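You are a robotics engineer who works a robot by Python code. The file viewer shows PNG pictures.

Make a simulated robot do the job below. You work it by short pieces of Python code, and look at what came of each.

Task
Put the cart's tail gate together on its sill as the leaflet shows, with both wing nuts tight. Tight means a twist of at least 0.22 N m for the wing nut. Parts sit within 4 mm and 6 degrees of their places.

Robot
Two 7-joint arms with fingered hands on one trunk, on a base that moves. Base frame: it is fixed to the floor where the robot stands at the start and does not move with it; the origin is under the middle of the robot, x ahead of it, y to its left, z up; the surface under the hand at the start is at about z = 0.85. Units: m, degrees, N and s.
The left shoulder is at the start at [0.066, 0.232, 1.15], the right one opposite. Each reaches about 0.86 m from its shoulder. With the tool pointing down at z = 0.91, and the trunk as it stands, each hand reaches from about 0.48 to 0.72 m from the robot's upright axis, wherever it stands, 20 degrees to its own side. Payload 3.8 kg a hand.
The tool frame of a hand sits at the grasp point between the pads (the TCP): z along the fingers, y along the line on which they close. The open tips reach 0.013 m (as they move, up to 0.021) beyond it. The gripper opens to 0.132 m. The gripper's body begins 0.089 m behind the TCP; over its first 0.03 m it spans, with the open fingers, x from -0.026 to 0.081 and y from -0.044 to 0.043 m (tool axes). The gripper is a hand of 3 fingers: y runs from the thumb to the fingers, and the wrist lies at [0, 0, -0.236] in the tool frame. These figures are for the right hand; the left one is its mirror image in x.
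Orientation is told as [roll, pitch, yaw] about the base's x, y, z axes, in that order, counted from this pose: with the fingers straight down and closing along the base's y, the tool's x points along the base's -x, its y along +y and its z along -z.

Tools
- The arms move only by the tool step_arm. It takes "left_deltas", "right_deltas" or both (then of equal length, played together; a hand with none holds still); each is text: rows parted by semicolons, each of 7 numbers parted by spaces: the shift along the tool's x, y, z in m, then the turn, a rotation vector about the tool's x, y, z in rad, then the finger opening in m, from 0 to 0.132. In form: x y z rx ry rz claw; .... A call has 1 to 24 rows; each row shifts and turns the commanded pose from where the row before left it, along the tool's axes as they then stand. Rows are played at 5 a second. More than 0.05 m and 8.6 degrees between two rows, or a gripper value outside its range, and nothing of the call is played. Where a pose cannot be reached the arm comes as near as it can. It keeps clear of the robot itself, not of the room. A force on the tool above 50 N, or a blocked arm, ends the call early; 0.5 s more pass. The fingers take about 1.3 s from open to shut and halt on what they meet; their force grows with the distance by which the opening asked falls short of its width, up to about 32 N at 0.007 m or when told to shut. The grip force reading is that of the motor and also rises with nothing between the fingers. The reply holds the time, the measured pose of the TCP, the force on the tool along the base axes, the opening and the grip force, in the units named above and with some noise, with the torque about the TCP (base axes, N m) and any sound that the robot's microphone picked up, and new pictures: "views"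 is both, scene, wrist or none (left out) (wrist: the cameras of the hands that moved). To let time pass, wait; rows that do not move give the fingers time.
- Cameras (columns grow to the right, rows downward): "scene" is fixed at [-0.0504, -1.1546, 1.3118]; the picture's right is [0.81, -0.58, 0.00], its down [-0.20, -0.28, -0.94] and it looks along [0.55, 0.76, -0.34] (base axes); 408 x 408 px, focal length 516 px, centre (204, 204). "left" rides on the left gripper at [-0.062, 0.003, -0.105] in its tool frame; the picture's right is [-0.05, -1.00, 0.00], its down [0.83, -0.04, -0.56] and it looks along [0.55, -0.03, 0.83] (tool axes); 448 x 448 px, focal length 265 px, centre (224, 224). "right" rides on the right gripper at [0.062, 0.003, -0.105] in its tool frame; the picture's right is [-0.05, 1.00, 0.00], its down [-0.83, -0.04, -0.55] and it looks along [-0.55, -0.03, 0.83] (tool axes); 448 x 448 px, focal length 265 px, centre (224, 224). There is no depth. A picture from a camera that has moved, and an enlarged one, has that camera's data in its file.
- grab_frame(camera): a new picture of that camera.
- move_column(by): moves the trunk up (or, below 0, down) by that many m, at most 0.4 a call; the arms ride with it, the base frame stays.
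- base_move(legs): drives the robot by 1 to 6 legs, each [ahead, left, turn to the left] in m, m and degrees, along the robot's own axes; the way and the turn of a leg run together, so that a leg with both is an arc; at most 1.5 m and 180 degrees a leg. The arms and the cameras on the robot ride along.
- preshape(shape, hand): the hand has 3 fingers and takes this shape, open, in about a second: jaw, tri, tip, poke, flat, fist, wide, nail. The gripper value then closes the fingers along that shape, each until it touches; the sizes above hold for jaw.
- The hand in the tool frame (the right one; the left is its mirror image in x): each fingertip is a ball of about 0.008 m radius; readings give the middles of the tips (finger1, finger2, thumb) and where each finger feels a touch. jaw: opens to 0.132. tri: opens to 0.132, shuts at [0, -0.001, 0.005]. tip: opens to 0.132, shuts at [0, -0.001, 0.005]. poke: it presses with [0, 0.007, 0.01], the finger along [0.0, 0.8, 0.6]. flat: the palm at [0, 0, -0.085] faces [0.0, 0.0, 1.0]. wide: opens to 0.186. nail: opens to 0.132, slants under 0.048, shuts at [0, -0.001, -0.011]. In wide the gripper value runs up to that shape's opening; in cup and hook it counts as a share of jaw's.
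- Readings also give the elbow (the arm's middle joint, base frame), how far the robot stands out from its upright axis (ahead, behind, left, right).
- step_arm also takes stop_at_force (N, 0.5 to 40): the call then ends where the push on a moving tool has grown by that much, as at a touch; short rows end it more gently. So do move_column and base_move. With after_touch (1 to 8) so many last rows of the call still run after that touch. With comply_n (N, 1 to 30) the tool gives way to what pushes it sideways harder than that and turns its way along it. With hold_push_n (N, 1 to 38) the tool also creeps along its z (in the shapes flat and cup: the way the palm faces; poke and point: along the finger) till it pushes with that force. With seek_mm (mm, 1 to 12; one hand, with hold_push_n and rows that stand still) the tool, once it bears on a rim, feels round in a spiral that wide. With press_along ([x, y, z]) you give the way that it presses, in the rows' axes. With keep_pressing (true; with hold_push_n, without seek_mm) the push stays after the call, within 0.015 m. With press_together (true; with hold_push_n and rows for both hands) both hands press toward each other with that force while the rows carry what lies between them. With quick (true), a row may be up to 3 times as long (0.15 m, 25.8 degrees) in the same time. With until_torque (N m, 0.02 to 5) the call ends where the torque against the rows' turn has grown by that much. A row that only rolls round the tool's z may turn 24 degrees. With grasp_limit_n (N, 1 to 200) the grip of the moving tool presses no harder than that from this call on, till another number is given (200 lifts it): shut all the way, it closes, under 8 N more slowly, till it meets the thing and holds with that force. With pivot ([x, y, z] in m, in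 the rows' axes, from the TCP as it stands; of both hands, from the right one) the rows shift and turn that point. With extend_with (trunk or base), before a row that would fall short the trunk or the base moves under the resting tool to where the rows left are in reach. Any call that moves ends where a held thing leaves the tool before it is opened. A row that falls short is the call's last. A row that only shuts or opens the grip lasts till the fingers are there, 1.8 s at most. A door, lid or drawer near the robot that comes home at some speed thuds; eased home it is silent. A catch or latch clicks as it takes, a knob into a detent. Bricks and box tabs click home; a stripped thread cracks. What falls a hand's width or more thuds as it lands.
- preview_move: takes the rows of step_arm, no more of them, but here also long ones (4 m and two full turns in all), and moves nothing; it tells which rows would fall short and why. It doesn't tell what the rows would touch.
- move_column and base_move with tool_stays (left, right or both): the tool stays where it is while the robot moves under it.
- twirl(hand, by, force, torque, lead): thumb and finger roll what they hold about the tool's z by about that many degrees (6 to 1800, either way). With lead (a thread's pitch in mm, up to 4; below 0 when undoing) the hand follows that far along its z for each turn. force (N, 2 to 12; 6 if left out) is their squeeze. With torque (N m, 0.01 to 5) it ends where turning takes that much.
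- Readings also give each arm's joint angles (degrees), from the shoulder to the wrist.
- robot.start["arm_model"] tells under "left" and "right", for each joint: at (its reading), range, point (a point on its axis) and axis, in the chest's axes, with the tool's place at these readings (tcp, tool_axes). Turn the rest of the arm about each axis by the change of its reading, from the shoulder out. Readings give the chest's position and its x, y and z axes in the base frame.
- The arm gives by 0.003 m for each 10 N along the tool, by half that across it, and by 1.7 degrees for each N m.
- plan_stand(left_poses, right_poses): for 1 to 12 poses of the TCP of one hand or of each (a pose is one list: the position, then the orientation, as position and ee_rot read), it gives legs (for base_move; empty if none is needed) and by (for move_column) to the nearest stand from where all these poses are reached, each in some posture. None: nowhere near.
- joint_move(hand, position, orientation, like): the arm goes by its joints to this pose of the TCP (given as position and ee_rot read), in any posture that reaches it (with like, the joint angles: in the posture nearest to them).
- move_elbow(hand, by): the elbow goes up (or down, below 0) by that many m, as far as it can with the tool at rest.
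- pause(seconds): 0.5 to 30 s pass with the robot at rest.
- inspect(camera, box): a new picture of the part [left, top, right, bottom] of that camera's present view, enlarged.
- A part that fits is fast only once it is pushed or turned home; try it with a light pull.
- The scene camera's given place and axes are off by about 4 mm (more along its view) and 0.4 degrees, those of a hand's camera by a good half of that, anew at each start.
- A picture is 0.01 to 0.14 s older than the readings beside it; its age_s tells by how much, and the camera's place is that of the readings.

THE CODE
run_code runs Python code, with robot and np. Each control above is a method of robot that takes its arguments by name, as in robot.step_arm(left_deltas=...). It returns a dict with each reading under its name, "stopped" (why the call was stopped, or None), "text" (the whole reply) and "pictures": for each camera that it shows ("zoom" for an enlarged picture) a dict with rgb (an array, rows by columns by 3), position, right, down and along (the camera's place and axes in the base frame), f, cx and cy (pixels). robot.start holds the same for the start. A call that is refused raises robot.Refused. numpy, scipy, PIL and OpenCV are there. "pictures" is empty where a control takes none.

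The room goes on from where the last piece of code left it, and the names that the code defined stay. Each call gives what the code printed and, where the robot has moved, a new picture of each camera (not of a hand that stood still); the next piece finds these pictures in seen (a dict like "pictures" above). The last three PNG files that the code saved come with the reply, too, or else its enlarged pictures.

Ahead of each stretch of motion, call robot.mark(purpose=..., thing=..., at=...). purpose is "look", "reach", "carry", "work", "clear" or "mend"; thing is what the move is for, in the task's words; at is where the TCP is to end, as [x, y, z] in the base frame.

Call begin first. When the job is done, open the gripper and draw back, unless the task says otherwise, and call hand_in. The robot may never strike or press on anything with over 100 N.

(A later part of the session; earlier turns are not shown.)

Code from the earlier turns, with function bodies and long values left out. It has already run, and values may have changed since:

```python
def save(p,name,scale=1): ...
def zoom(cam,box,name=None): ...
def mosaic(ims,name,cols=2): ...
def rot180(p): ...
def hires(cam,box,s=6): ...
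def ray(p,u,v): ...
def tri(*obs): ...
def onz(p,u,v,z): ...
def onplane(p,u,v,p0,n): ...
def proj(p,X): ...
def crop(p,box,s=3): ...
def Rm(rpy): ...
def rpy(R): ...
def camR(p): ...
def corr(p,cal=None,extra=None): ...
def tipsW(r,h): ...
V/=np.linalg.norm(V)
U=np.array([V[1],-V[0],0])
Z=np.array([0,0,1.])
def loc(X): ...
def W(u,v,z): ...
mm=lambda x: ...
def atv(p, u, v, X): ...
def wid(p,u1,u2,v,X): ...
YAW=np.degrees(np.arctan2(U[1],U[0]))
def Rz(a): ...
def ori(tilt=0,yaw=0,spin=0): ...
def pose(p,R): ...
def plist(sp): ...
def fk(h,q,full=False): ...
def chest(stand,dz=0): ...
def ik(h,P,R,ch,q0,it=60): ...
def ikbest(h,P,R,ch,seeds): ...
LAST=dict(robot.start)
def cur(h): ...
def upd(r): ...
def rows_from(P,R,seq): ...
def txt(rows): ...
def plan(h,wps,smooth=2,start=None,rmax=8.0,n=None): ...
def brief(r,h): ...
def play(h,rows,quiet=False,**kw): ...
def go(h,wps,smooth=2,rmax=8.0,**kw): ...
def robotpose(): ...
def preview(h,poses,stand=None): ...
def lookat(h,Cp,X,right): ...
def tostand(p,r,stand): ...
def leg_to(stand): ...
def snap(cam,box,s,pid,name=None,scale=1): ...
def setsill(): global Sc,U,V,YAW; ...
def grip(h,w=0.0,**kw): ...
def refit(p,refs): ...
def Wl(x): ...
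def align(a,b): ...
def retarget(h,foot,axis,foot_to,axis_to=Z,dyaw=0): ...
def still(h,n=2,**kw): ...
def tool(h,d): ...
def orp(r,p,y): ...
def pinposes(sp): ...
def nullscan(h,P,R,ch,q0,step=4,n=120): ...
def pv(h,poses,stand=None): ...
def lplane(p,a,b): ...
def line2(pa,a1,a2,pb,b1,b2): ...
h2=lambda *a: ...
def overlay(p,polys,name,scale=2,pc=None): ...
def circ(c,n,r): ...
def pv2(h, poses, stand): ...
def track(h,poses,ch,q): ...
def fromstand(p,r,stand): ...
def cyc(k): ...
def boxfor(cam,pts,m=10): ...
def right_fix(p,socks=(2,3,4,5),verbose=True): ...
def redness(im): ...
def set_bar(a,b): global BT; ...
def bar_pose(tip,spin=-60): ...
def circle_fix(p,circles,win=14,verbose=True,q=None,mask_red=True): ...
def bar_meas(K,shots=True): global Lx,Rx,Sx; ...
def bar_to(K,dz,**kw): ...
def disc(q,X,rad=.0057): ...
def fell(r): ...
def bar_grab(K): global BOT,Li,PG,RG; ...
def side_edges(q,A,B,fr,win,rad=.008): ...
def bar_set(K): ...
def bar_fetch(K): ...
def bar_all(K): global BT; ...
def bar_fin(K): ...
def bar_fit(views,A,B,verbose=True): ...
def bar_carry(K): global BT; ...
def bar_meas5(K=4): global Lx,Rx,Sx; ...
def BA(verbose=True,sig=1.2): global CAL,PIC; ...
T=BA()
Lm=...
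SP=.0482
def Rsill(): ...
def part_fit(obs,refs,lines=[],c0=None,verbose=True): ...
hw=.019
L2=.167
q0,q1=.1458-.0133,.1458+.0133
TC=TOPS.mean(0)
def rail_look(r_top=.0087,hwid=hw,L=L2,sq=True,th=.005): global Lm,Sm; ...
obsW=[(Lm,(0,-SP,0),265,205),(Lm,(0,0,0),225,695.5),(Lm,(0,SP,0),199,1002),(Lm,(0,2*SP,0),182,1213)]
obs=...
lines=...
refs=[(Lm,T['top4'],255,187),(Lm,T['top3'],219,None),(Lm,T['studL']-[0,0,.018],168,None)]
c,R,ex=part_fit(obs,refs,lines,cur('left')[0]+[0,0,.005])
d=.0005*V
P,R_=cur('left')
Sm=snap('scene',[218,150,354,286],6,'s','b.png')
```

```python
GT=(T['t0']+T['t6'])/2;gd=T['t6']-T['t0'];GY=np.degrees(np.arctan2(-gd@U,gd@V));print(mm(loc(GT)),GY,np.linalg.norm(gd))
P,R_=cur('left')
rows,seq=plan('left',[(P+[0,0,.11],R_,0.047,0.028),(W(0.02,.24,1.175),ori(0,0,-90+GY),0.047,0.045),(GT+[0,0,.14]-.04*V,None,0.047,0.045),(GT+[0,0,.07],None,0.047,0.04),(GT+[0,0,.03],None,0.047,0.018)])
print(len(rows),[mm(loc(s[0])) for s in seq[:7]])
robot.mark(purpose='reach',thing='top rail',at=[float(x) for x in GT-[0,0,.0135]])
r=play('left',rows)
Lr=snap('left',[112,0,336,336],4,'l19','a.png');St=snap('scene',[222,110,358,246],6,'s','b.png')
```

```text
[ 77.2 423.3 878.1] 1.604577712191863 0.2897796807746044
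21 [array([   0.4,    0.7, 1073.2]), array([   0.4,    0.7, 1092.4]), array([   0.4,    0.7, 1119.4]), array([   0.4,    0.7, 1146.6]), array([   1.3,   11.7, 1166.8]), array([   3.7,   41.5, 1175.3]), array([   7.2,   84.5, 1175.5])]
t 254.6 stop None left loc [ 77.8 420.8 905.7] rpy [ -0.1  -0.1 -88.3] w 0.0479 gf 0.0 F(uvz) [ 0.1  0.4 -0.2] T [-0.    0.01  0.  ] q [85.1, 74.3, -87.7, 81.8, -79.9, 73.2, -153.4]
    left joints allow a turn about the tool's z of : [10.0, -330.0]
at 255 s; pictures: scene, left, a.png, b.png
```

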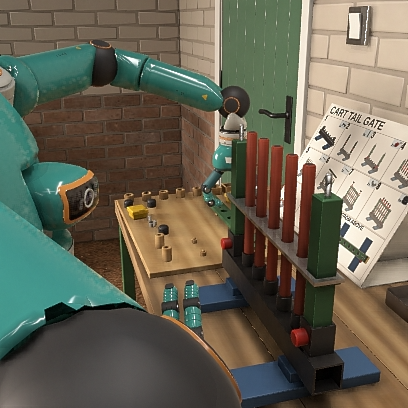

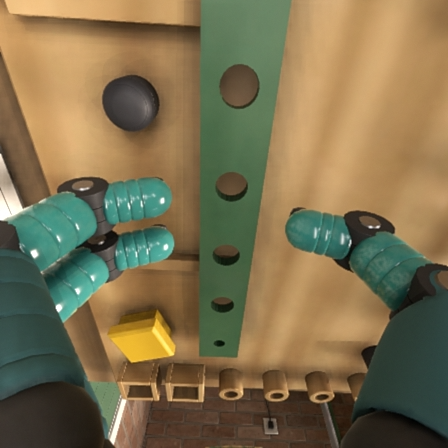

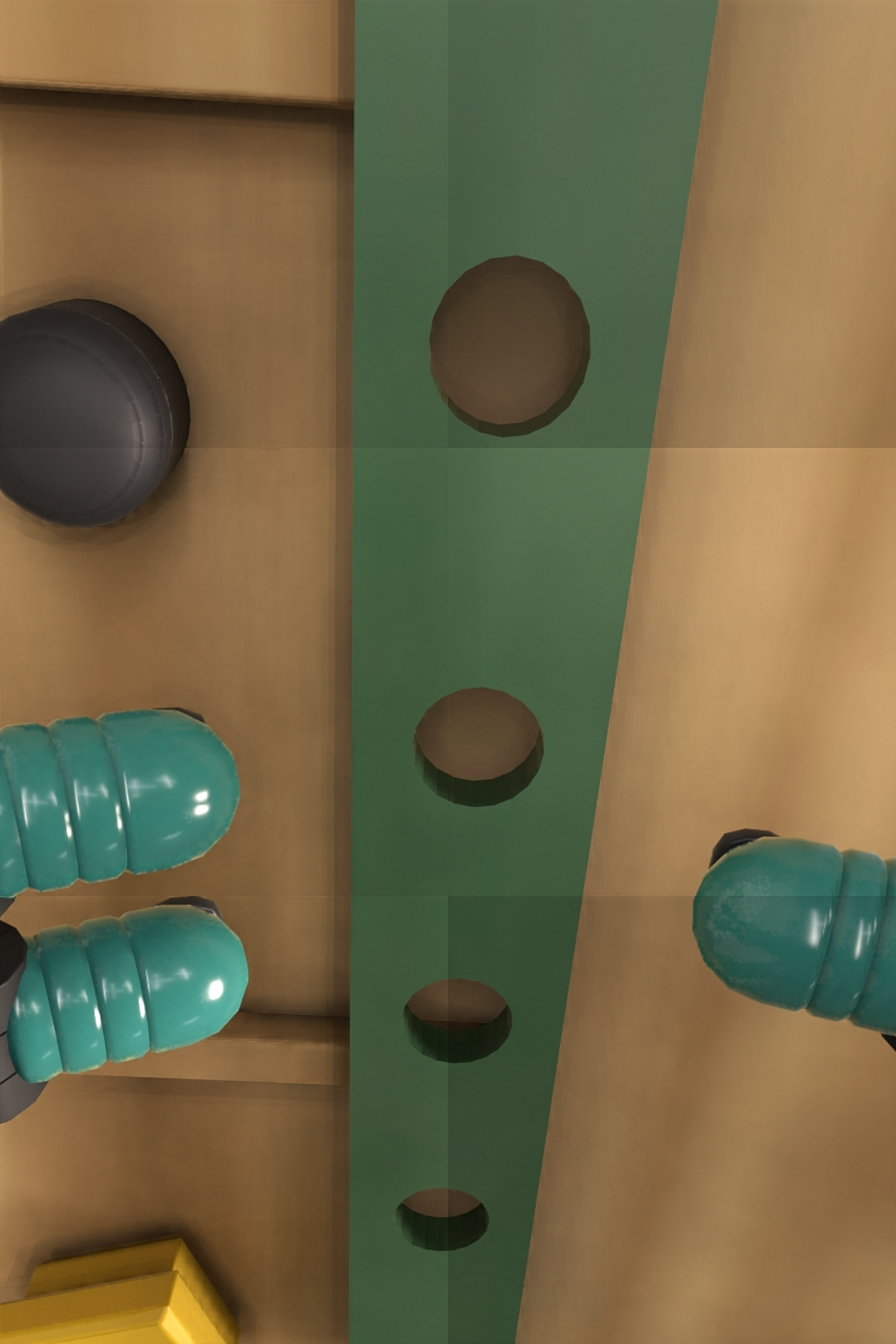

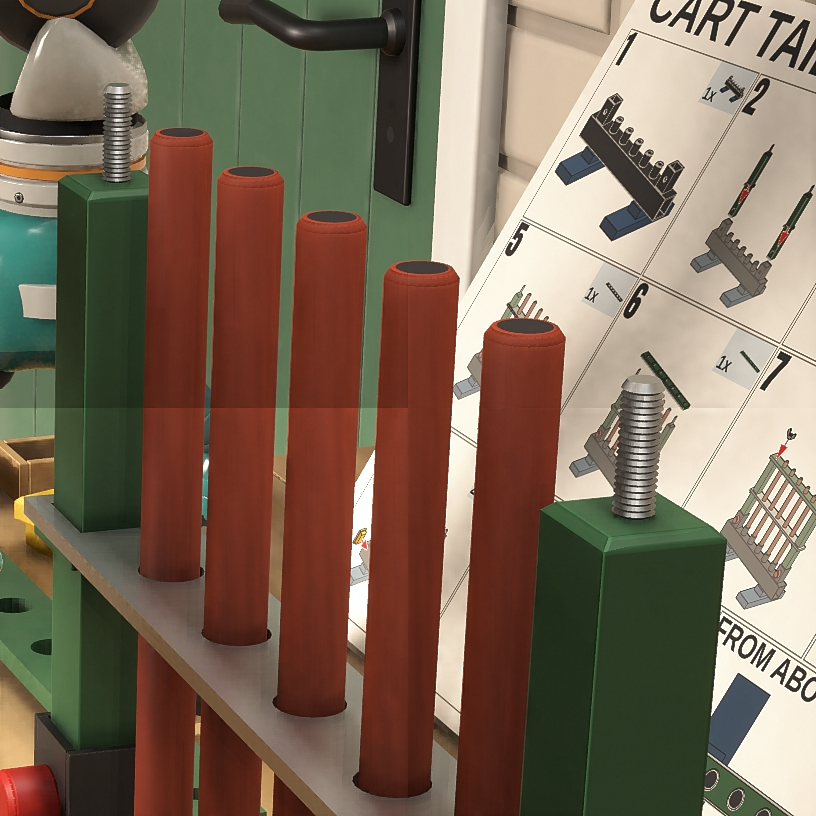

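```python
Lr=snap('left',[0,0,448,448],3,'l19','a.png',0.75)
Sx=snap('scene',[0,0,408,408],3,'s','b.png',0.8)
print(mm(loc(cur('left')[0])))
q=corr(Lr)
for px in [(510,346),(479,747),(458,1021),(442,1219)]: print(mm(loc(onz(q,*px,0.878))))
print({k:mm(loc(v)) for k,v in T.items()})
```

```text
[ 77.8 420.8 905.7]
[108.  389.7 878. ]
[117.  469.4 878. ]
[128.2 567.9 878. ]
[142.5 692.  878. ]
{'pin1': array([-103.2,  278.8,  915.9]), 'pin2': array([-104.9,  342.8,  916. ]), 'g1': array([  3.2, 335.7, 867.2]), 'g2': array([  0.9, 383.5, 867.2]), 'g3': array([ -1.7, 431.6, 867.2]), 'g4': array([ -4.6, 479.5, 867.2]), 'g5': array([ -7.5, 527.6, 867.2]), 't0': array([ 81.3, 278.4, 878.1]), 't2': array([ 78.7, 375.5, 878.2]), 't3': array([ 77.5, 423.4, 878.1]), 't4': array([ 76.2, 471.3, 878.1]), 't5': array([ 75.1, 519.7, 878.1]), 't6': array([ 73.2, 568.1, 878.2]), 'w1': array([160.1, 301.7, 871.9]), 's1': array([  0. ,  96.2, 947.6]), 's2': array([  0.1,  48.4, 947.5]), 's3': array([ -0. ,   0.1, 947.5]), 's4': array([ -0.1, -48.2, 947.5]), 's5': array([ -0.1, -96.5, 947.5]), 'pinhole': array([-16. , 145.5, 945.6]), 'peg1': array([-28.1, 281. , 872.2]), 'peg2': array([-30.2, 345.6, 872.2]), 'w2': array([-99.5, 461.8, 871.9]), 'pinholeR': array([ -16.4, -145.7,  945.6]), 'kFL': array([ -13.5, -132.8,  965.5]), 'kBL': array([  13.1, -132.9,  965.6]), 'kBR': array([  12.7, -159. ,  965.7]), 'kFR': array([ -13.6, -158.9,  965.7]), 'lFL': array([-16.1, 161.3, 965.6]), 'lBL': array([ 15.1, 161.5, 965.5]), 'lBR': array([ 15.8, 129.9, 965.7]), 'lFR': array([-16.4, 131.1, 965.7]), 'stud1': array([ 101.8,  650. , 1088.1]), 'stud2': array([ 147.7,  650.9, 1088.1]), 'bar5': array([  55.7,  648.5, 1085.3]), 'bar4': array([   9.6,  647.5, 1085.2]), 'bar3': array([ -36.2,  646.4, 1085.2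]), 'top1': array([   0. ,   97.5, 1148.8]), 'top2': array([   0.1,   50.1, 1148.9]), 'top3': array([   0.3,    1.5, 1148.8]), 'top4': array([   0.4,  -46.8, 1148.8]), 'top5': array([   0.3,  -95.5, 1148.8]), 'studL': array([   0.6,  147.5, 1151.3])}
at 255 s; pictures: a.png, b.png
```

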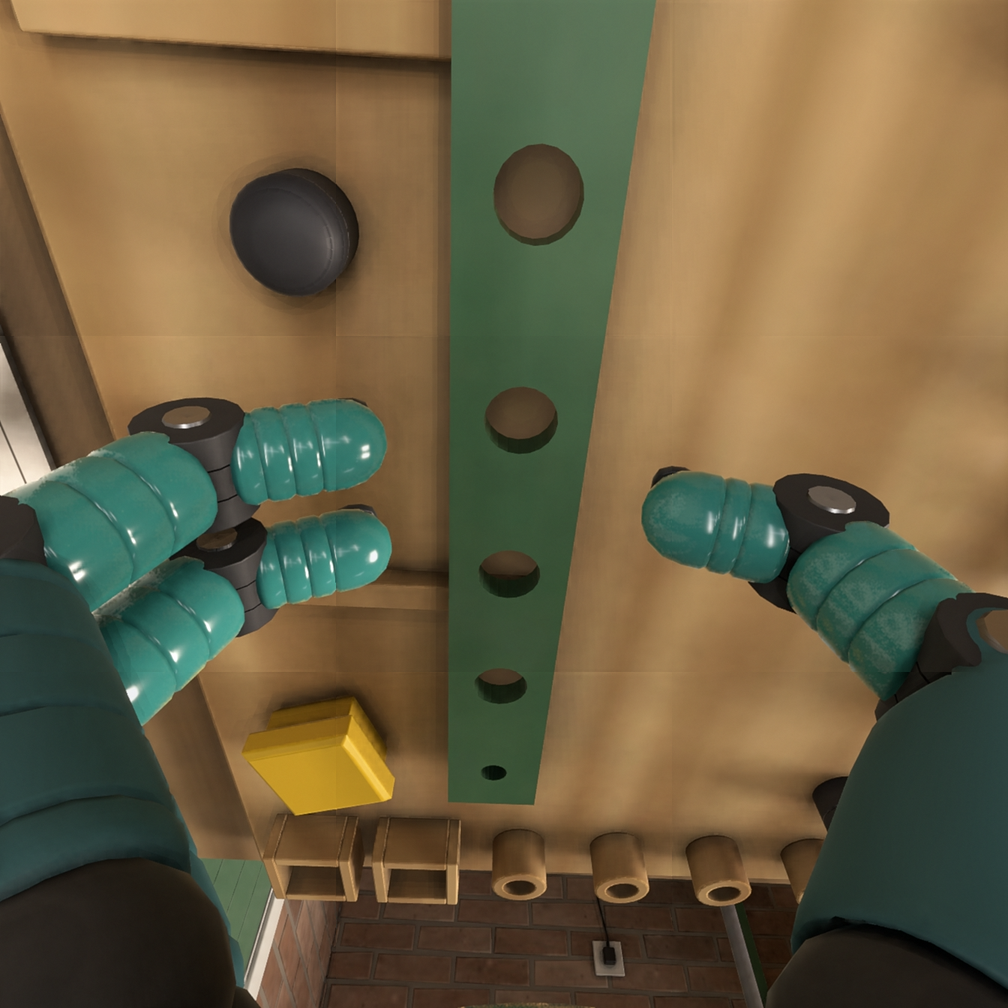

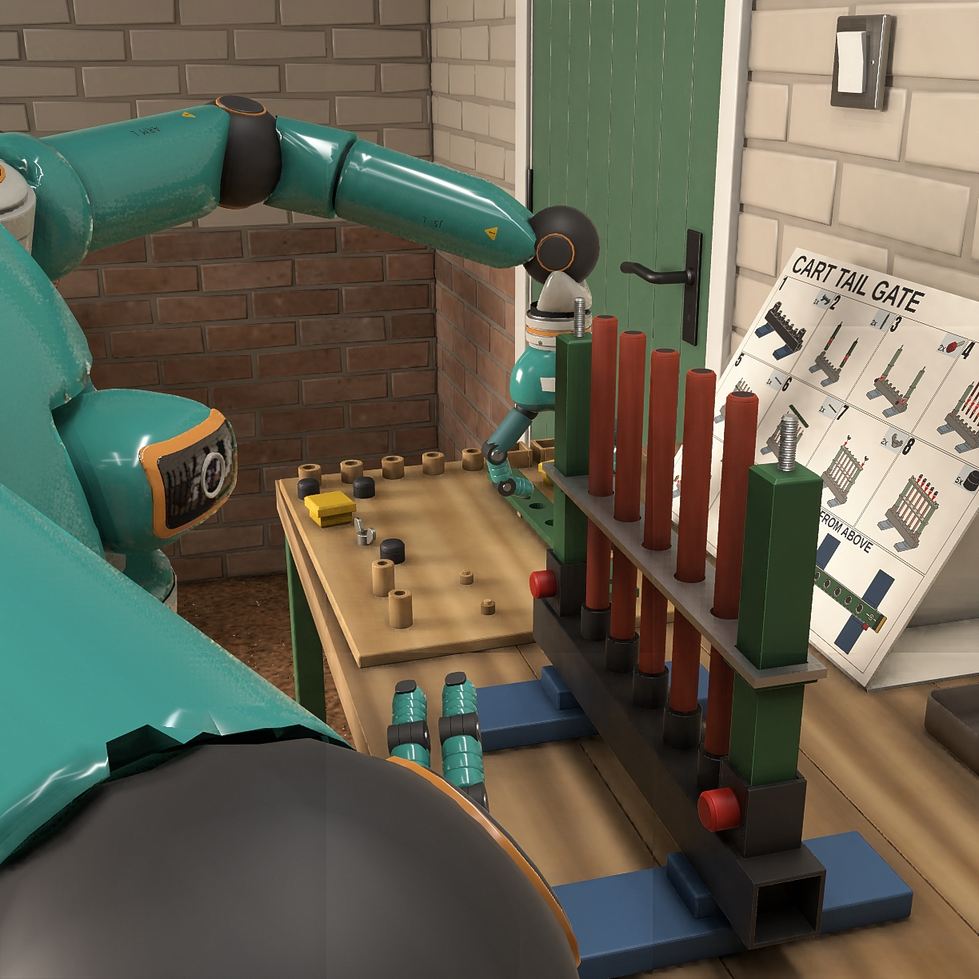

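```python
q=corr(Lr)
for px in [(538.5,194),(521,420),(509,573.5),(501,686),(494,773)]: print(mm(loc(onz(q,px[0]/.75,px[1]/.75,0.878))))
for px in [(451,10),(449,803),(534,804),(654,5)]: print('edge',mm(loc(onz(q,px[0]/.75,px[1]/.75,0.878))))
print(mm([loc(x) for x in tipsW(LAST,'left')]))
print('cap',mm(loc(onz(q,285/.75,235/.75,0.880))))
print('plug',[mm(loc(onz(q,a/.75,b/.75,0.884))) for a,b in [(243,751),(344,735),(395,797),(296,813)]])
print(LAST['left_fingertips'])
```

```text
[ 77.7 375.4 878. ]
[ 76.5 423.2 878. ]
[ 75.3 470.7 878. ]
[ 73.8 518.7 878. ]
[ 72.6 567.7 878. ]
edge [ 95.3 349.3 878. ]
edge [ 88.7 589.4 878. ]
edge [ 55.5 587.3 878. ]
edge [ 61.8 346.  878. ]
[[109.9 409.8 916.7]
 [108.1 434.1 916.9]
 [ 44.5 419.7 917.3]]
cap [126.6 386.3 880. ]
plug [array([160. , 552.5, 884. ]), array([124.8, 540.5, 884. ]), array([108.5, 576.5, 884. ]), array([146.3, 590.7, 884. ])]
[[-0.012, 0.0317, -0.011], [0.0124, 0.0306, -0.0113], [-0.0001, -0.0334, -0.0115]]
at 255 s; pictures: none, as the robot has not moved
```

```python
Pg=W(0.0772,0.4232,0.8648)
robot.mark(purpose='reach',thing='top rail',at=[float(x) for x in Pg])
Rg=ori(0,0,-88.4)
r=go('left',[(W(0.0772,0.4232,0.888),Rg,0.047,0.008),(Pg,Rg,0.047,0.005)],smooth=1,stop_at_force=4)
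print(mm([loc(x) for x in tipsW(LAST,'left')]))
Lr=snap('left',[0,0,448,448],3,'l20','a.png',0.75)
```

```text
t 256.9 stop None left loc [ 77.8 424.9 863.3] rpy [ -0.1  -0.1 -88.4] w 0.0479 gf 0.1 F(uvz) [ 0.  -0.1 -0.3] T [ 0.03 -0.01  0.  ] q [81.0, 72.2, -88.2, 80.0, -81.5, 68.9, -153.8]
    left joints allow a turn about the tool's z of : [10.0, -330.0]
[[109.9 413.8 874.3]
 [108.1 438.1 874.5]
 [ 44.5 423.9 874.9]]
at 257 s; pictures: scene, left, a.png
```

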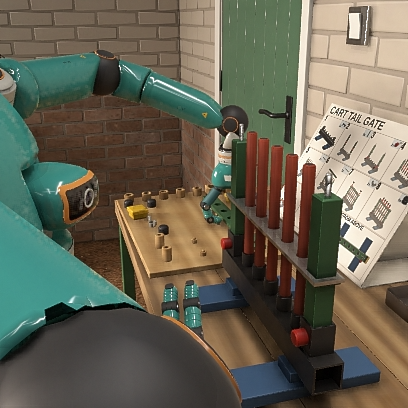

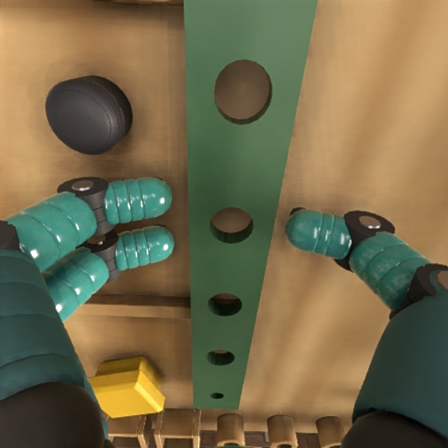

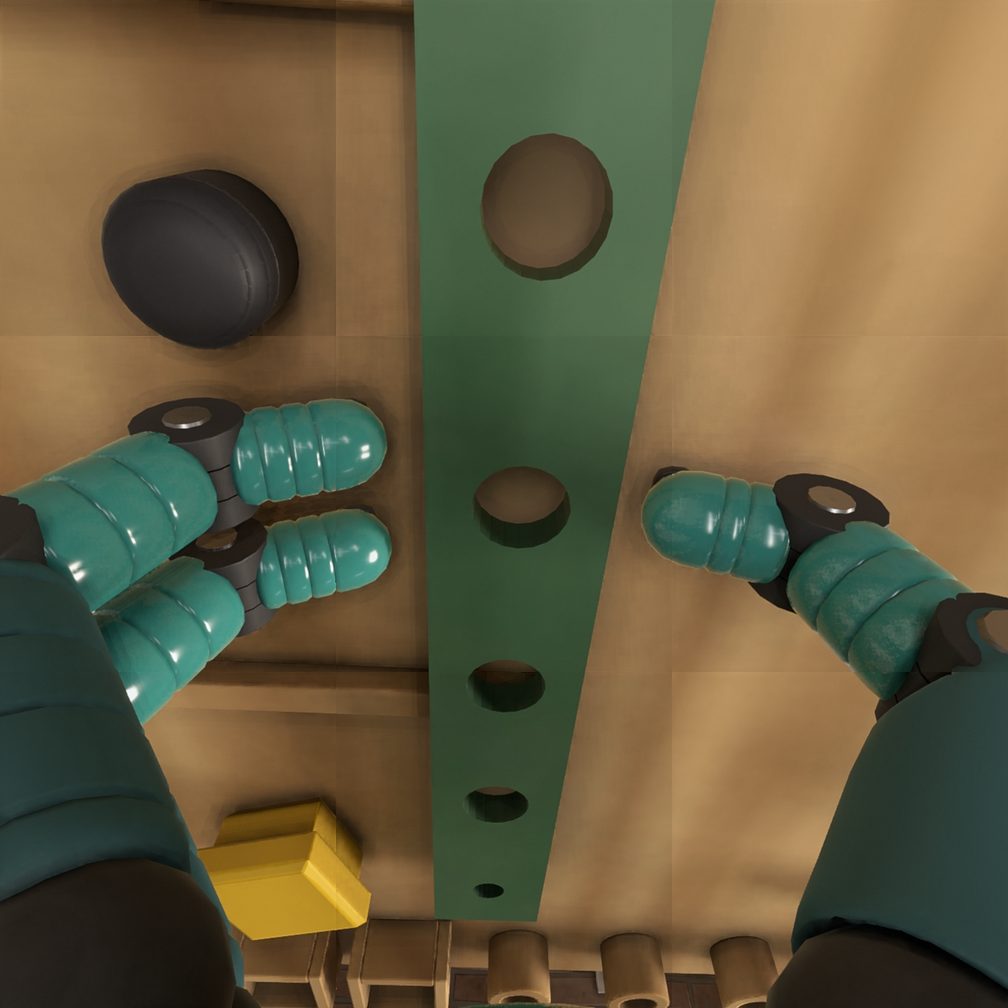

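```python
q=corr(Lr)
for px in [(546,205),(521,506.5),(506,686),(497,805),(489,890.5)]: print(mm(loc(onz(q,px[0]/.75,px[1]/.75,0.878))))
r=grip('left',0.0,grasp_limit_n=30)
print(mm([loc(x) for x in tipsW(LAST,'left')]));print(r['text'])
Lr=snap('left',[0,0,448,448],3,'l21','a.png',0.75)
```

```text
[ 78.3 375.9 878. ]
[ 77.1 424.  878. ]
[ 75.9 472.1 878. ]
[ 74.4 520.2 878. ]
[ 73.4 568.9 878. ]
t 258.6 stop None left loc [ 77.8 424.4 862.8] rpy [ -0.1  -0.1 -88.4] w 0.028 gf 30.1 F(uvz) [ 0.8 -0.4  0.1] T [-0.01 -0.    0.05] q [80.9, 72.1, -88.2, 80.0, -81.5, 68.8, -153.8]
    left_mean force : [0.52, -0.22, 0.02]
    left_touch : [[-0.012, 0.0156, -0.0119], [0.0119, 0.0168, -0.0121], [0.0003, -0.019, -0.0128]]
    right_mean force : [0.03, 0.09, -0.25]
    left joints allow a turn about the tool's z of : [10.0, -330.0]
[[ 99.2 412.8 874.7]
 [ 98.2 436.9 875.2]
 [ 54.4 423.5 876.1]]
time_s: 258.6
left_position: [0.6519, -0.2881, 0.8628]
left_ee_rot: [-0.1, -0.1, -108.8]
left_ft_force: [0.6, -0.6, 0.1]
left_mean force: [0.52, -0.22, 0.02]
left_ft_torque: [-0.01, 0.0, 0.05]
left_gripper_width: 0.028
left_grip_force: 30.1
left_shape: nail
left_fingertips: [[-0.0122, 0.0211, -0.0119], [0.0119, 0.0207, -0.0125], [-0.0003, -0.0234, -0.0133]]
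left_touch: [[-0.012, 0.0156, -0.0119], [0.0119, 0.0168, -0.0121], [0.0003, -0.019, -0.0128]]
left_joint angles: [80.9, 72.1, -88.2, 80.0, -81.5, 68.8, -153.8]
left_elbow: [0.4323, -0.1121, 1.202]
right_position: [0.238, -0.7367, 0.9625]
right_ee_rot: [102.3, -10.8, -37.6]
right_ft_force: [0.7, -0.3, 0.2]
right_mean force: [0.03, 0.09, -0.25]
right_ft_torque: [0.0, -0.01, 0.01]
right_gripper_width: 0.1318
right_grip_force: 0.0
right_shape: jaw
right_fingertips: [[0.0121, 0.0735, 0.0048], [-0.012, 0.0743, 0.0049], [-0.0001, -0.0749, 0.0042]]
right_joint angles: [69.4, 80.6, -124.1, 116.4, 45.1, 70.3, -10.4]
right_elbow: [0.0053, -1.024, 1.1761]
left joints allow a turn about the tool's z of: [10.0, -330.0]
trunk travel left (down, up): [-0.477, 0.004]
robot x, y, heading: [0.0292, -0.4685, -21.7]
stands out: [0.58, 0.28, 0.556, 0.604]
chest position: [0.0217, -0.4653, 1.1798]
chest axes: [[0.9203, -0.3634, -0.1446], [0.3673, 0.9301, -0.0001], [0.1345, -0.053, 0.9895]]
at 259 s; pictures: scene, left, a.png
```

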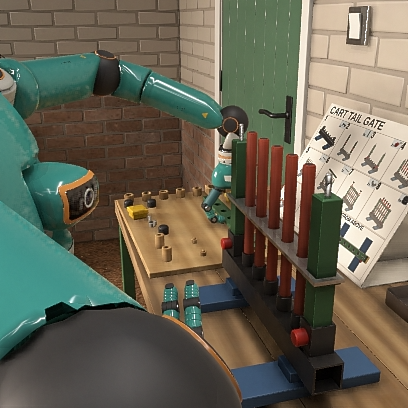

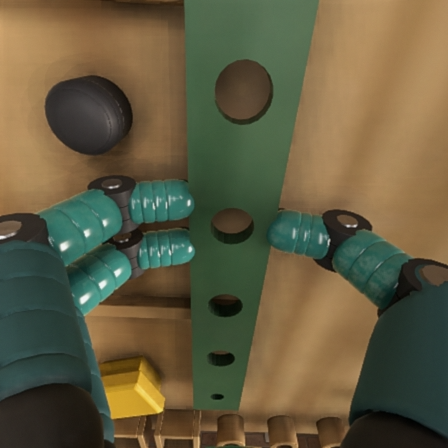

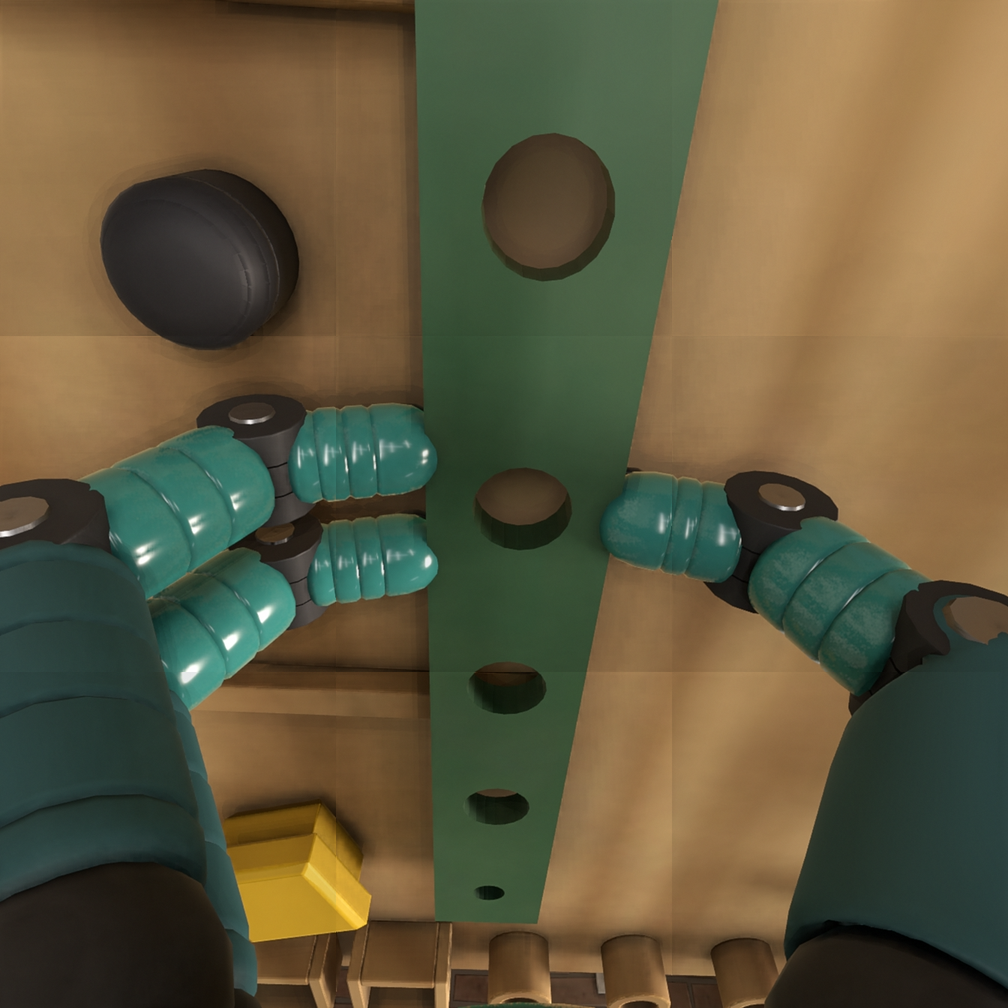

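```python
robot.mark(purpose='carry',thing='top rail',at=[float(x) for x in W(0,0,1.1215)])
P,R=cur('left')
r=go('left',[(P+0.012*Z,R,0.0,0.004),(P+0.06*Z,R,0.0,0.012)],smooth=1)
print(LAST['left_fingertips'],r.get('left_touch'))
Lr=snap('left',[0,0,448,448],3,'l22','a.png',0.75)
```

```text
t 260.5 stop None left loc [ 78.3 426.  924.5] rpy [  0.   -0.1 -88.4] w 0.0271 gf 30.6 F(uvz) [-0.1  0.5 -6.2] T [ 0.04 -0.03 -0.03] q [86.3, 75.3, -87.1, 81.9, -79.2, 75.2, -153.9]
    left_touch : [[-0.0117, 0.0153, -0.0113], [0.0119, 0.016, -0.0111], [-0.0008, -0.0186, -0.0118]]
    left joints allow a turn about the tool's z of : [10.0, -330.0]
[[-0.012, 0.0211, -0.0115], [0.0128, 0.0221, -0.0111], [-0.0009, -0.0243, -0.0113]] [[-0.0117, 0.0153, -0.0113], [0.0119, 0.016, -0.0111], [-0.0008, -0.0186, -0.0118]]
at 261 s; pictures: scene, left, a.png
```

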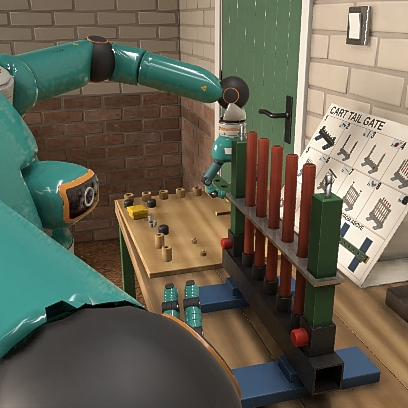

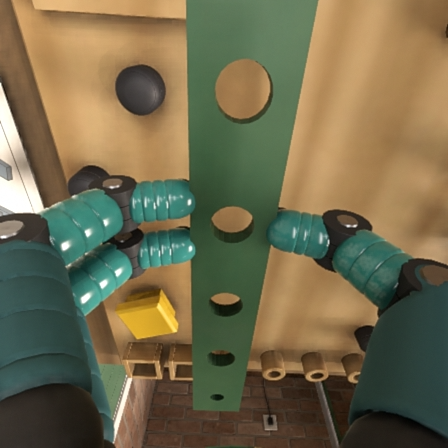

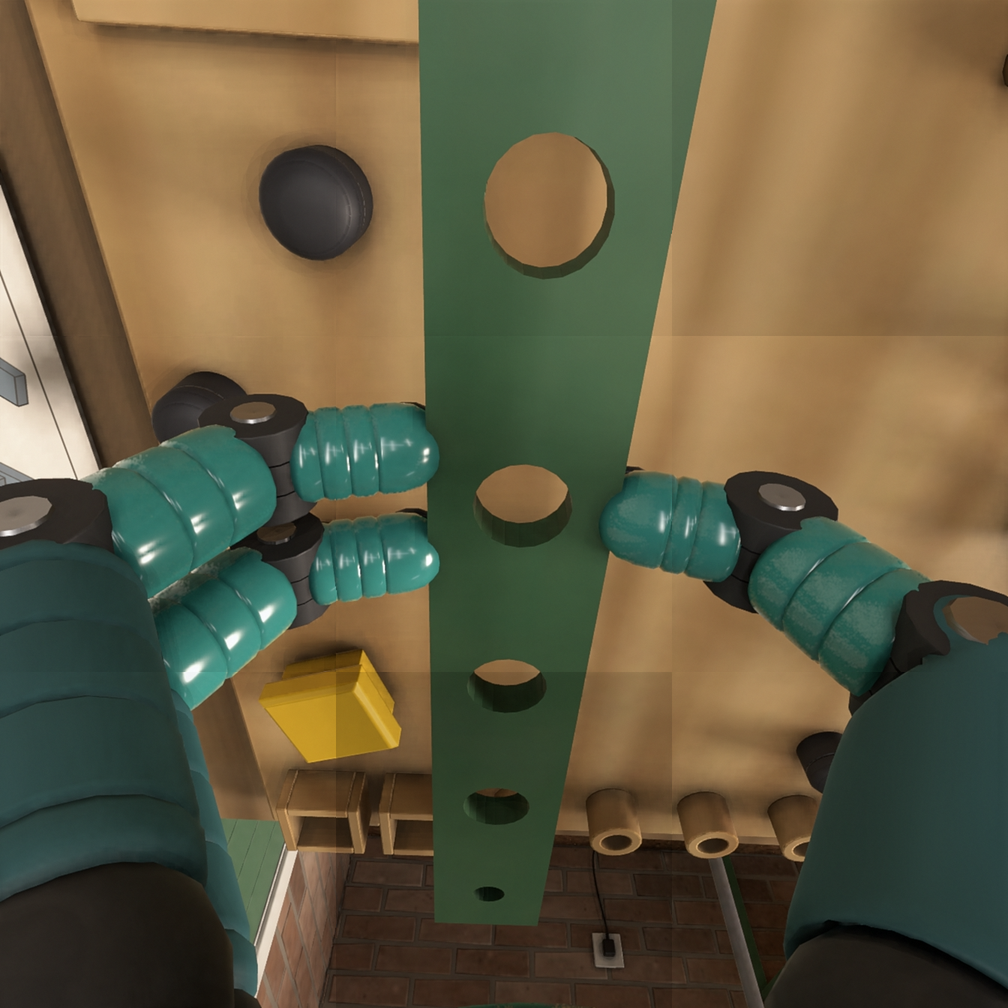

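```python
Rt=ori(0,0,-90)
wps=[(W(0.05,0.41,1.10),ori(0,0,-89),0.0,0.028),(W(0.01,0.375,1.18),Rt,0.0,0.028),(W(0.0,0.07,1.18),Rt,0.0,0.028),(W(0.0,0.001,1.168),Rt,0.0,0.014)]
rows,seq=plan('left',wps,smooth=3)
print(len(rows))
for p,r_,w in seq: print(mm(loc(p)),end=' ')
rr=robot.preview_move(left_deltas=txt(rows[:24]));print(rr['text'])
print(pv('left',[(p,r_) for p,r_,w in seq[::2]]+[(W(0,0,1.118),Rt)]))
```

```text
29
[ 77.4 425.5 930.1] [ 75.2 424.2 943.6] [ 71.7 422.3 965.1] [ 67.4 419.8 992.2] [  63.   417.3 1019.5] [  58.6  414.9 1046.7] [  53.6  411.7 1073.6] [  46.6  406.5 1099.4] [  37.5  399.  1123.9] [  26.5  389.2 1147. ] [  17.4  375.  1164.8] [  11.4  355.7 1175.7] [   8.6  331.2 1180. ] [   7.7  303.5 1180. ] [   6.7  275.8 1180. ] [   5.8  248.1 1180. ] [   4.9  220.4 1180. ] [   4.   192.7 1180. ] [   3.1  165.  1180. ] [   2.2  137.3 1180. ] [   1.3  109.8 1180. ] [   0.6   85.2 1179.4] [   0.2   64.9 1178.2] [   0.    48.6 1176.3] [   0.    34.9 1173.9] [   0.    21.3 1171.5] [   0.    10.6 1169.7] [   0.     3.8 1168.5] [   0.    1. 1168.] every row is in reach
left fingertips at the last pose, as now bent (base frame): [[0.462, -0.632, 1.188], [0.47, -0.609, 1.188], [0.424, -0.605, 1.189]]
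every row is in reach
at 261 s; pictures: scene
```

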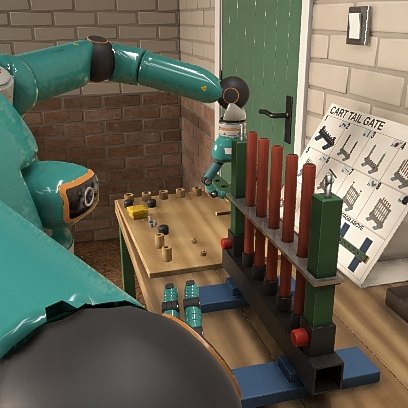

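```python
r=play('left',rows[:12])
P,R=cur('left')
if not r['stopped'] and not fell(r) and P[2]>1.168:
    r=play('left',rows[12:],stop_at_force=None) if False else play('left',rows[12:])
Lm=snap('left',[0,0,448,448],3,'l23','a.png',0.75);Sm=snap('scene',[218,85,354,221],6,'s','b.png')
```

```text
t 263.4 stop None left loc [  12.8  355.9 1176.9] rpy [ -0.3   0.1 -89.8] w 0.0267 gf 30.4 F(uvz) [-0.3  0.1 -7.4] T [-0.01 -0.01 -0.03] q [112.8, 81.1, -78.6, 91.5, -67.5, 104.9, -141.3]
    left_touch : [[-0.0129, 0.0165, -0.0101], [0.0118, 0.0157, -0.0109], [0.0004, -0.0177, -0.0115]]
    left joints allow a turn about the tool's z of : [30.0, -320.0]
t 267.1 stop None left loc [  -0.8    0.1 1169.6] rpy [  0.    0.  -90.2] w 0.0261 gf 29.9 F(uvz) [-0.   0.3 -5.9] T [ 0.   -0.04  0.  ] q [123.5, 33.4, -78.5, 75.7, -62.9, 97.0, -108.7]
    left_touch : [[-0.0114, 0.0148, -0.0107], [0.0114, 0.0141, -0.0109], [0.0003, -0.0188, -0.0118]]
    left joints allow a turn about the tool's z of : [70.0, -320.0]
at 267 s; pictures: scene, left, a.png, b.png
```

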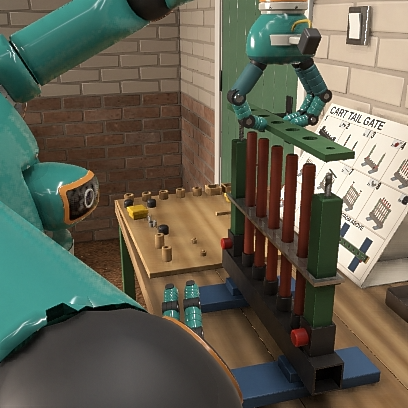

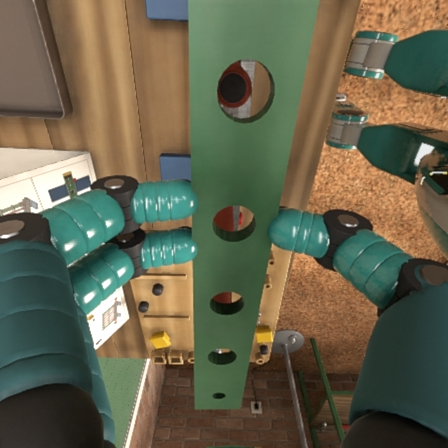

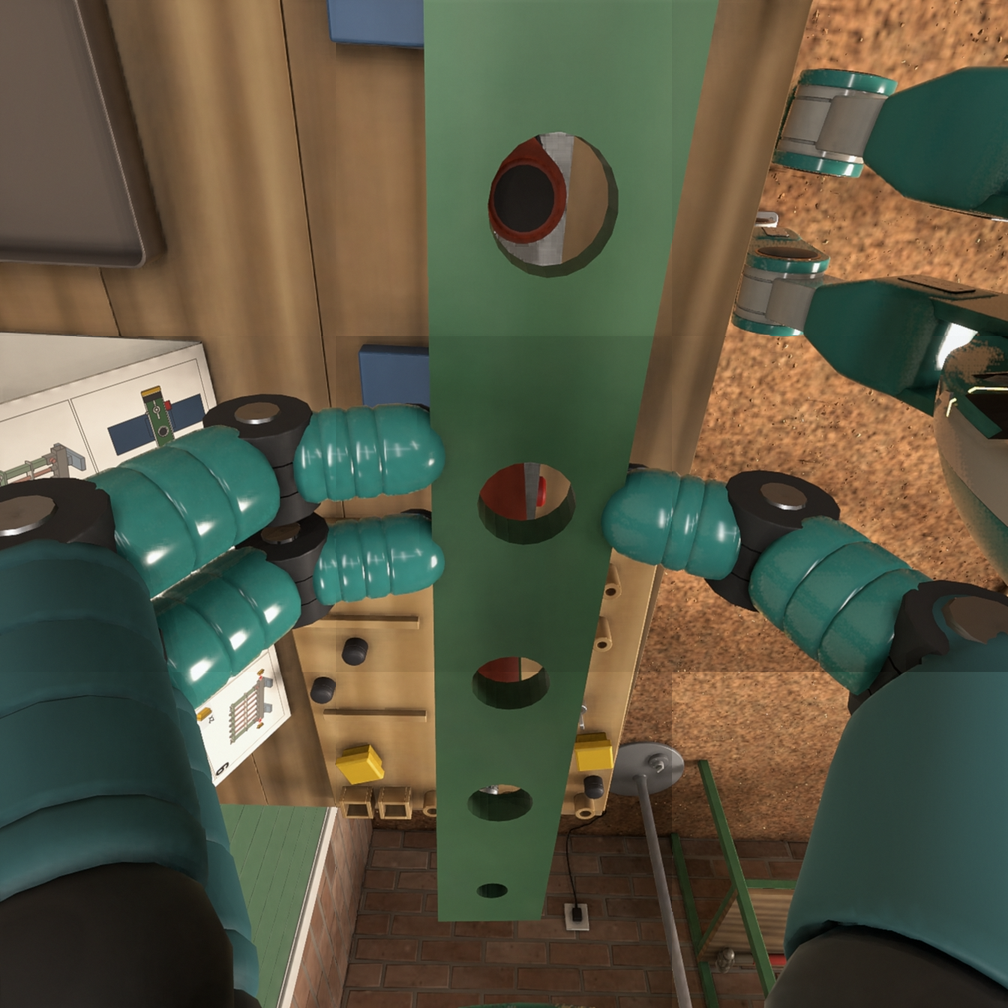

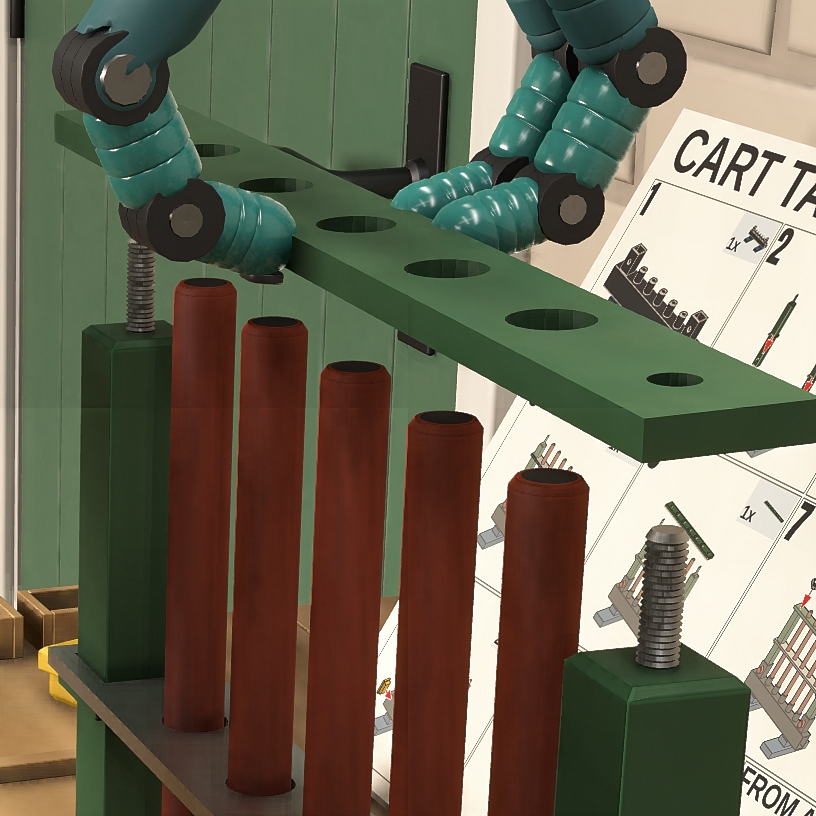

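```python
Lm=snap('left',[176,40,288,412],4,'l23');Sm=snap('scene',[218,85,354,221],6,'s')
print(Lm['rgb'].shape)
mosaic([crop(Lm,(130,40,430,400),3),crop(Lm,(80,600,380,960),3)],'a.png')
mosaic([crop(Sm,(160,120,490,440),3)],'b.png',1)
mosaic([crop(Sm,(480,280,810,600),3)],'c.png',1)
```

```text
(1792, 448, 3)
at 267 s; pictures: a.png, b.png, c.png
```

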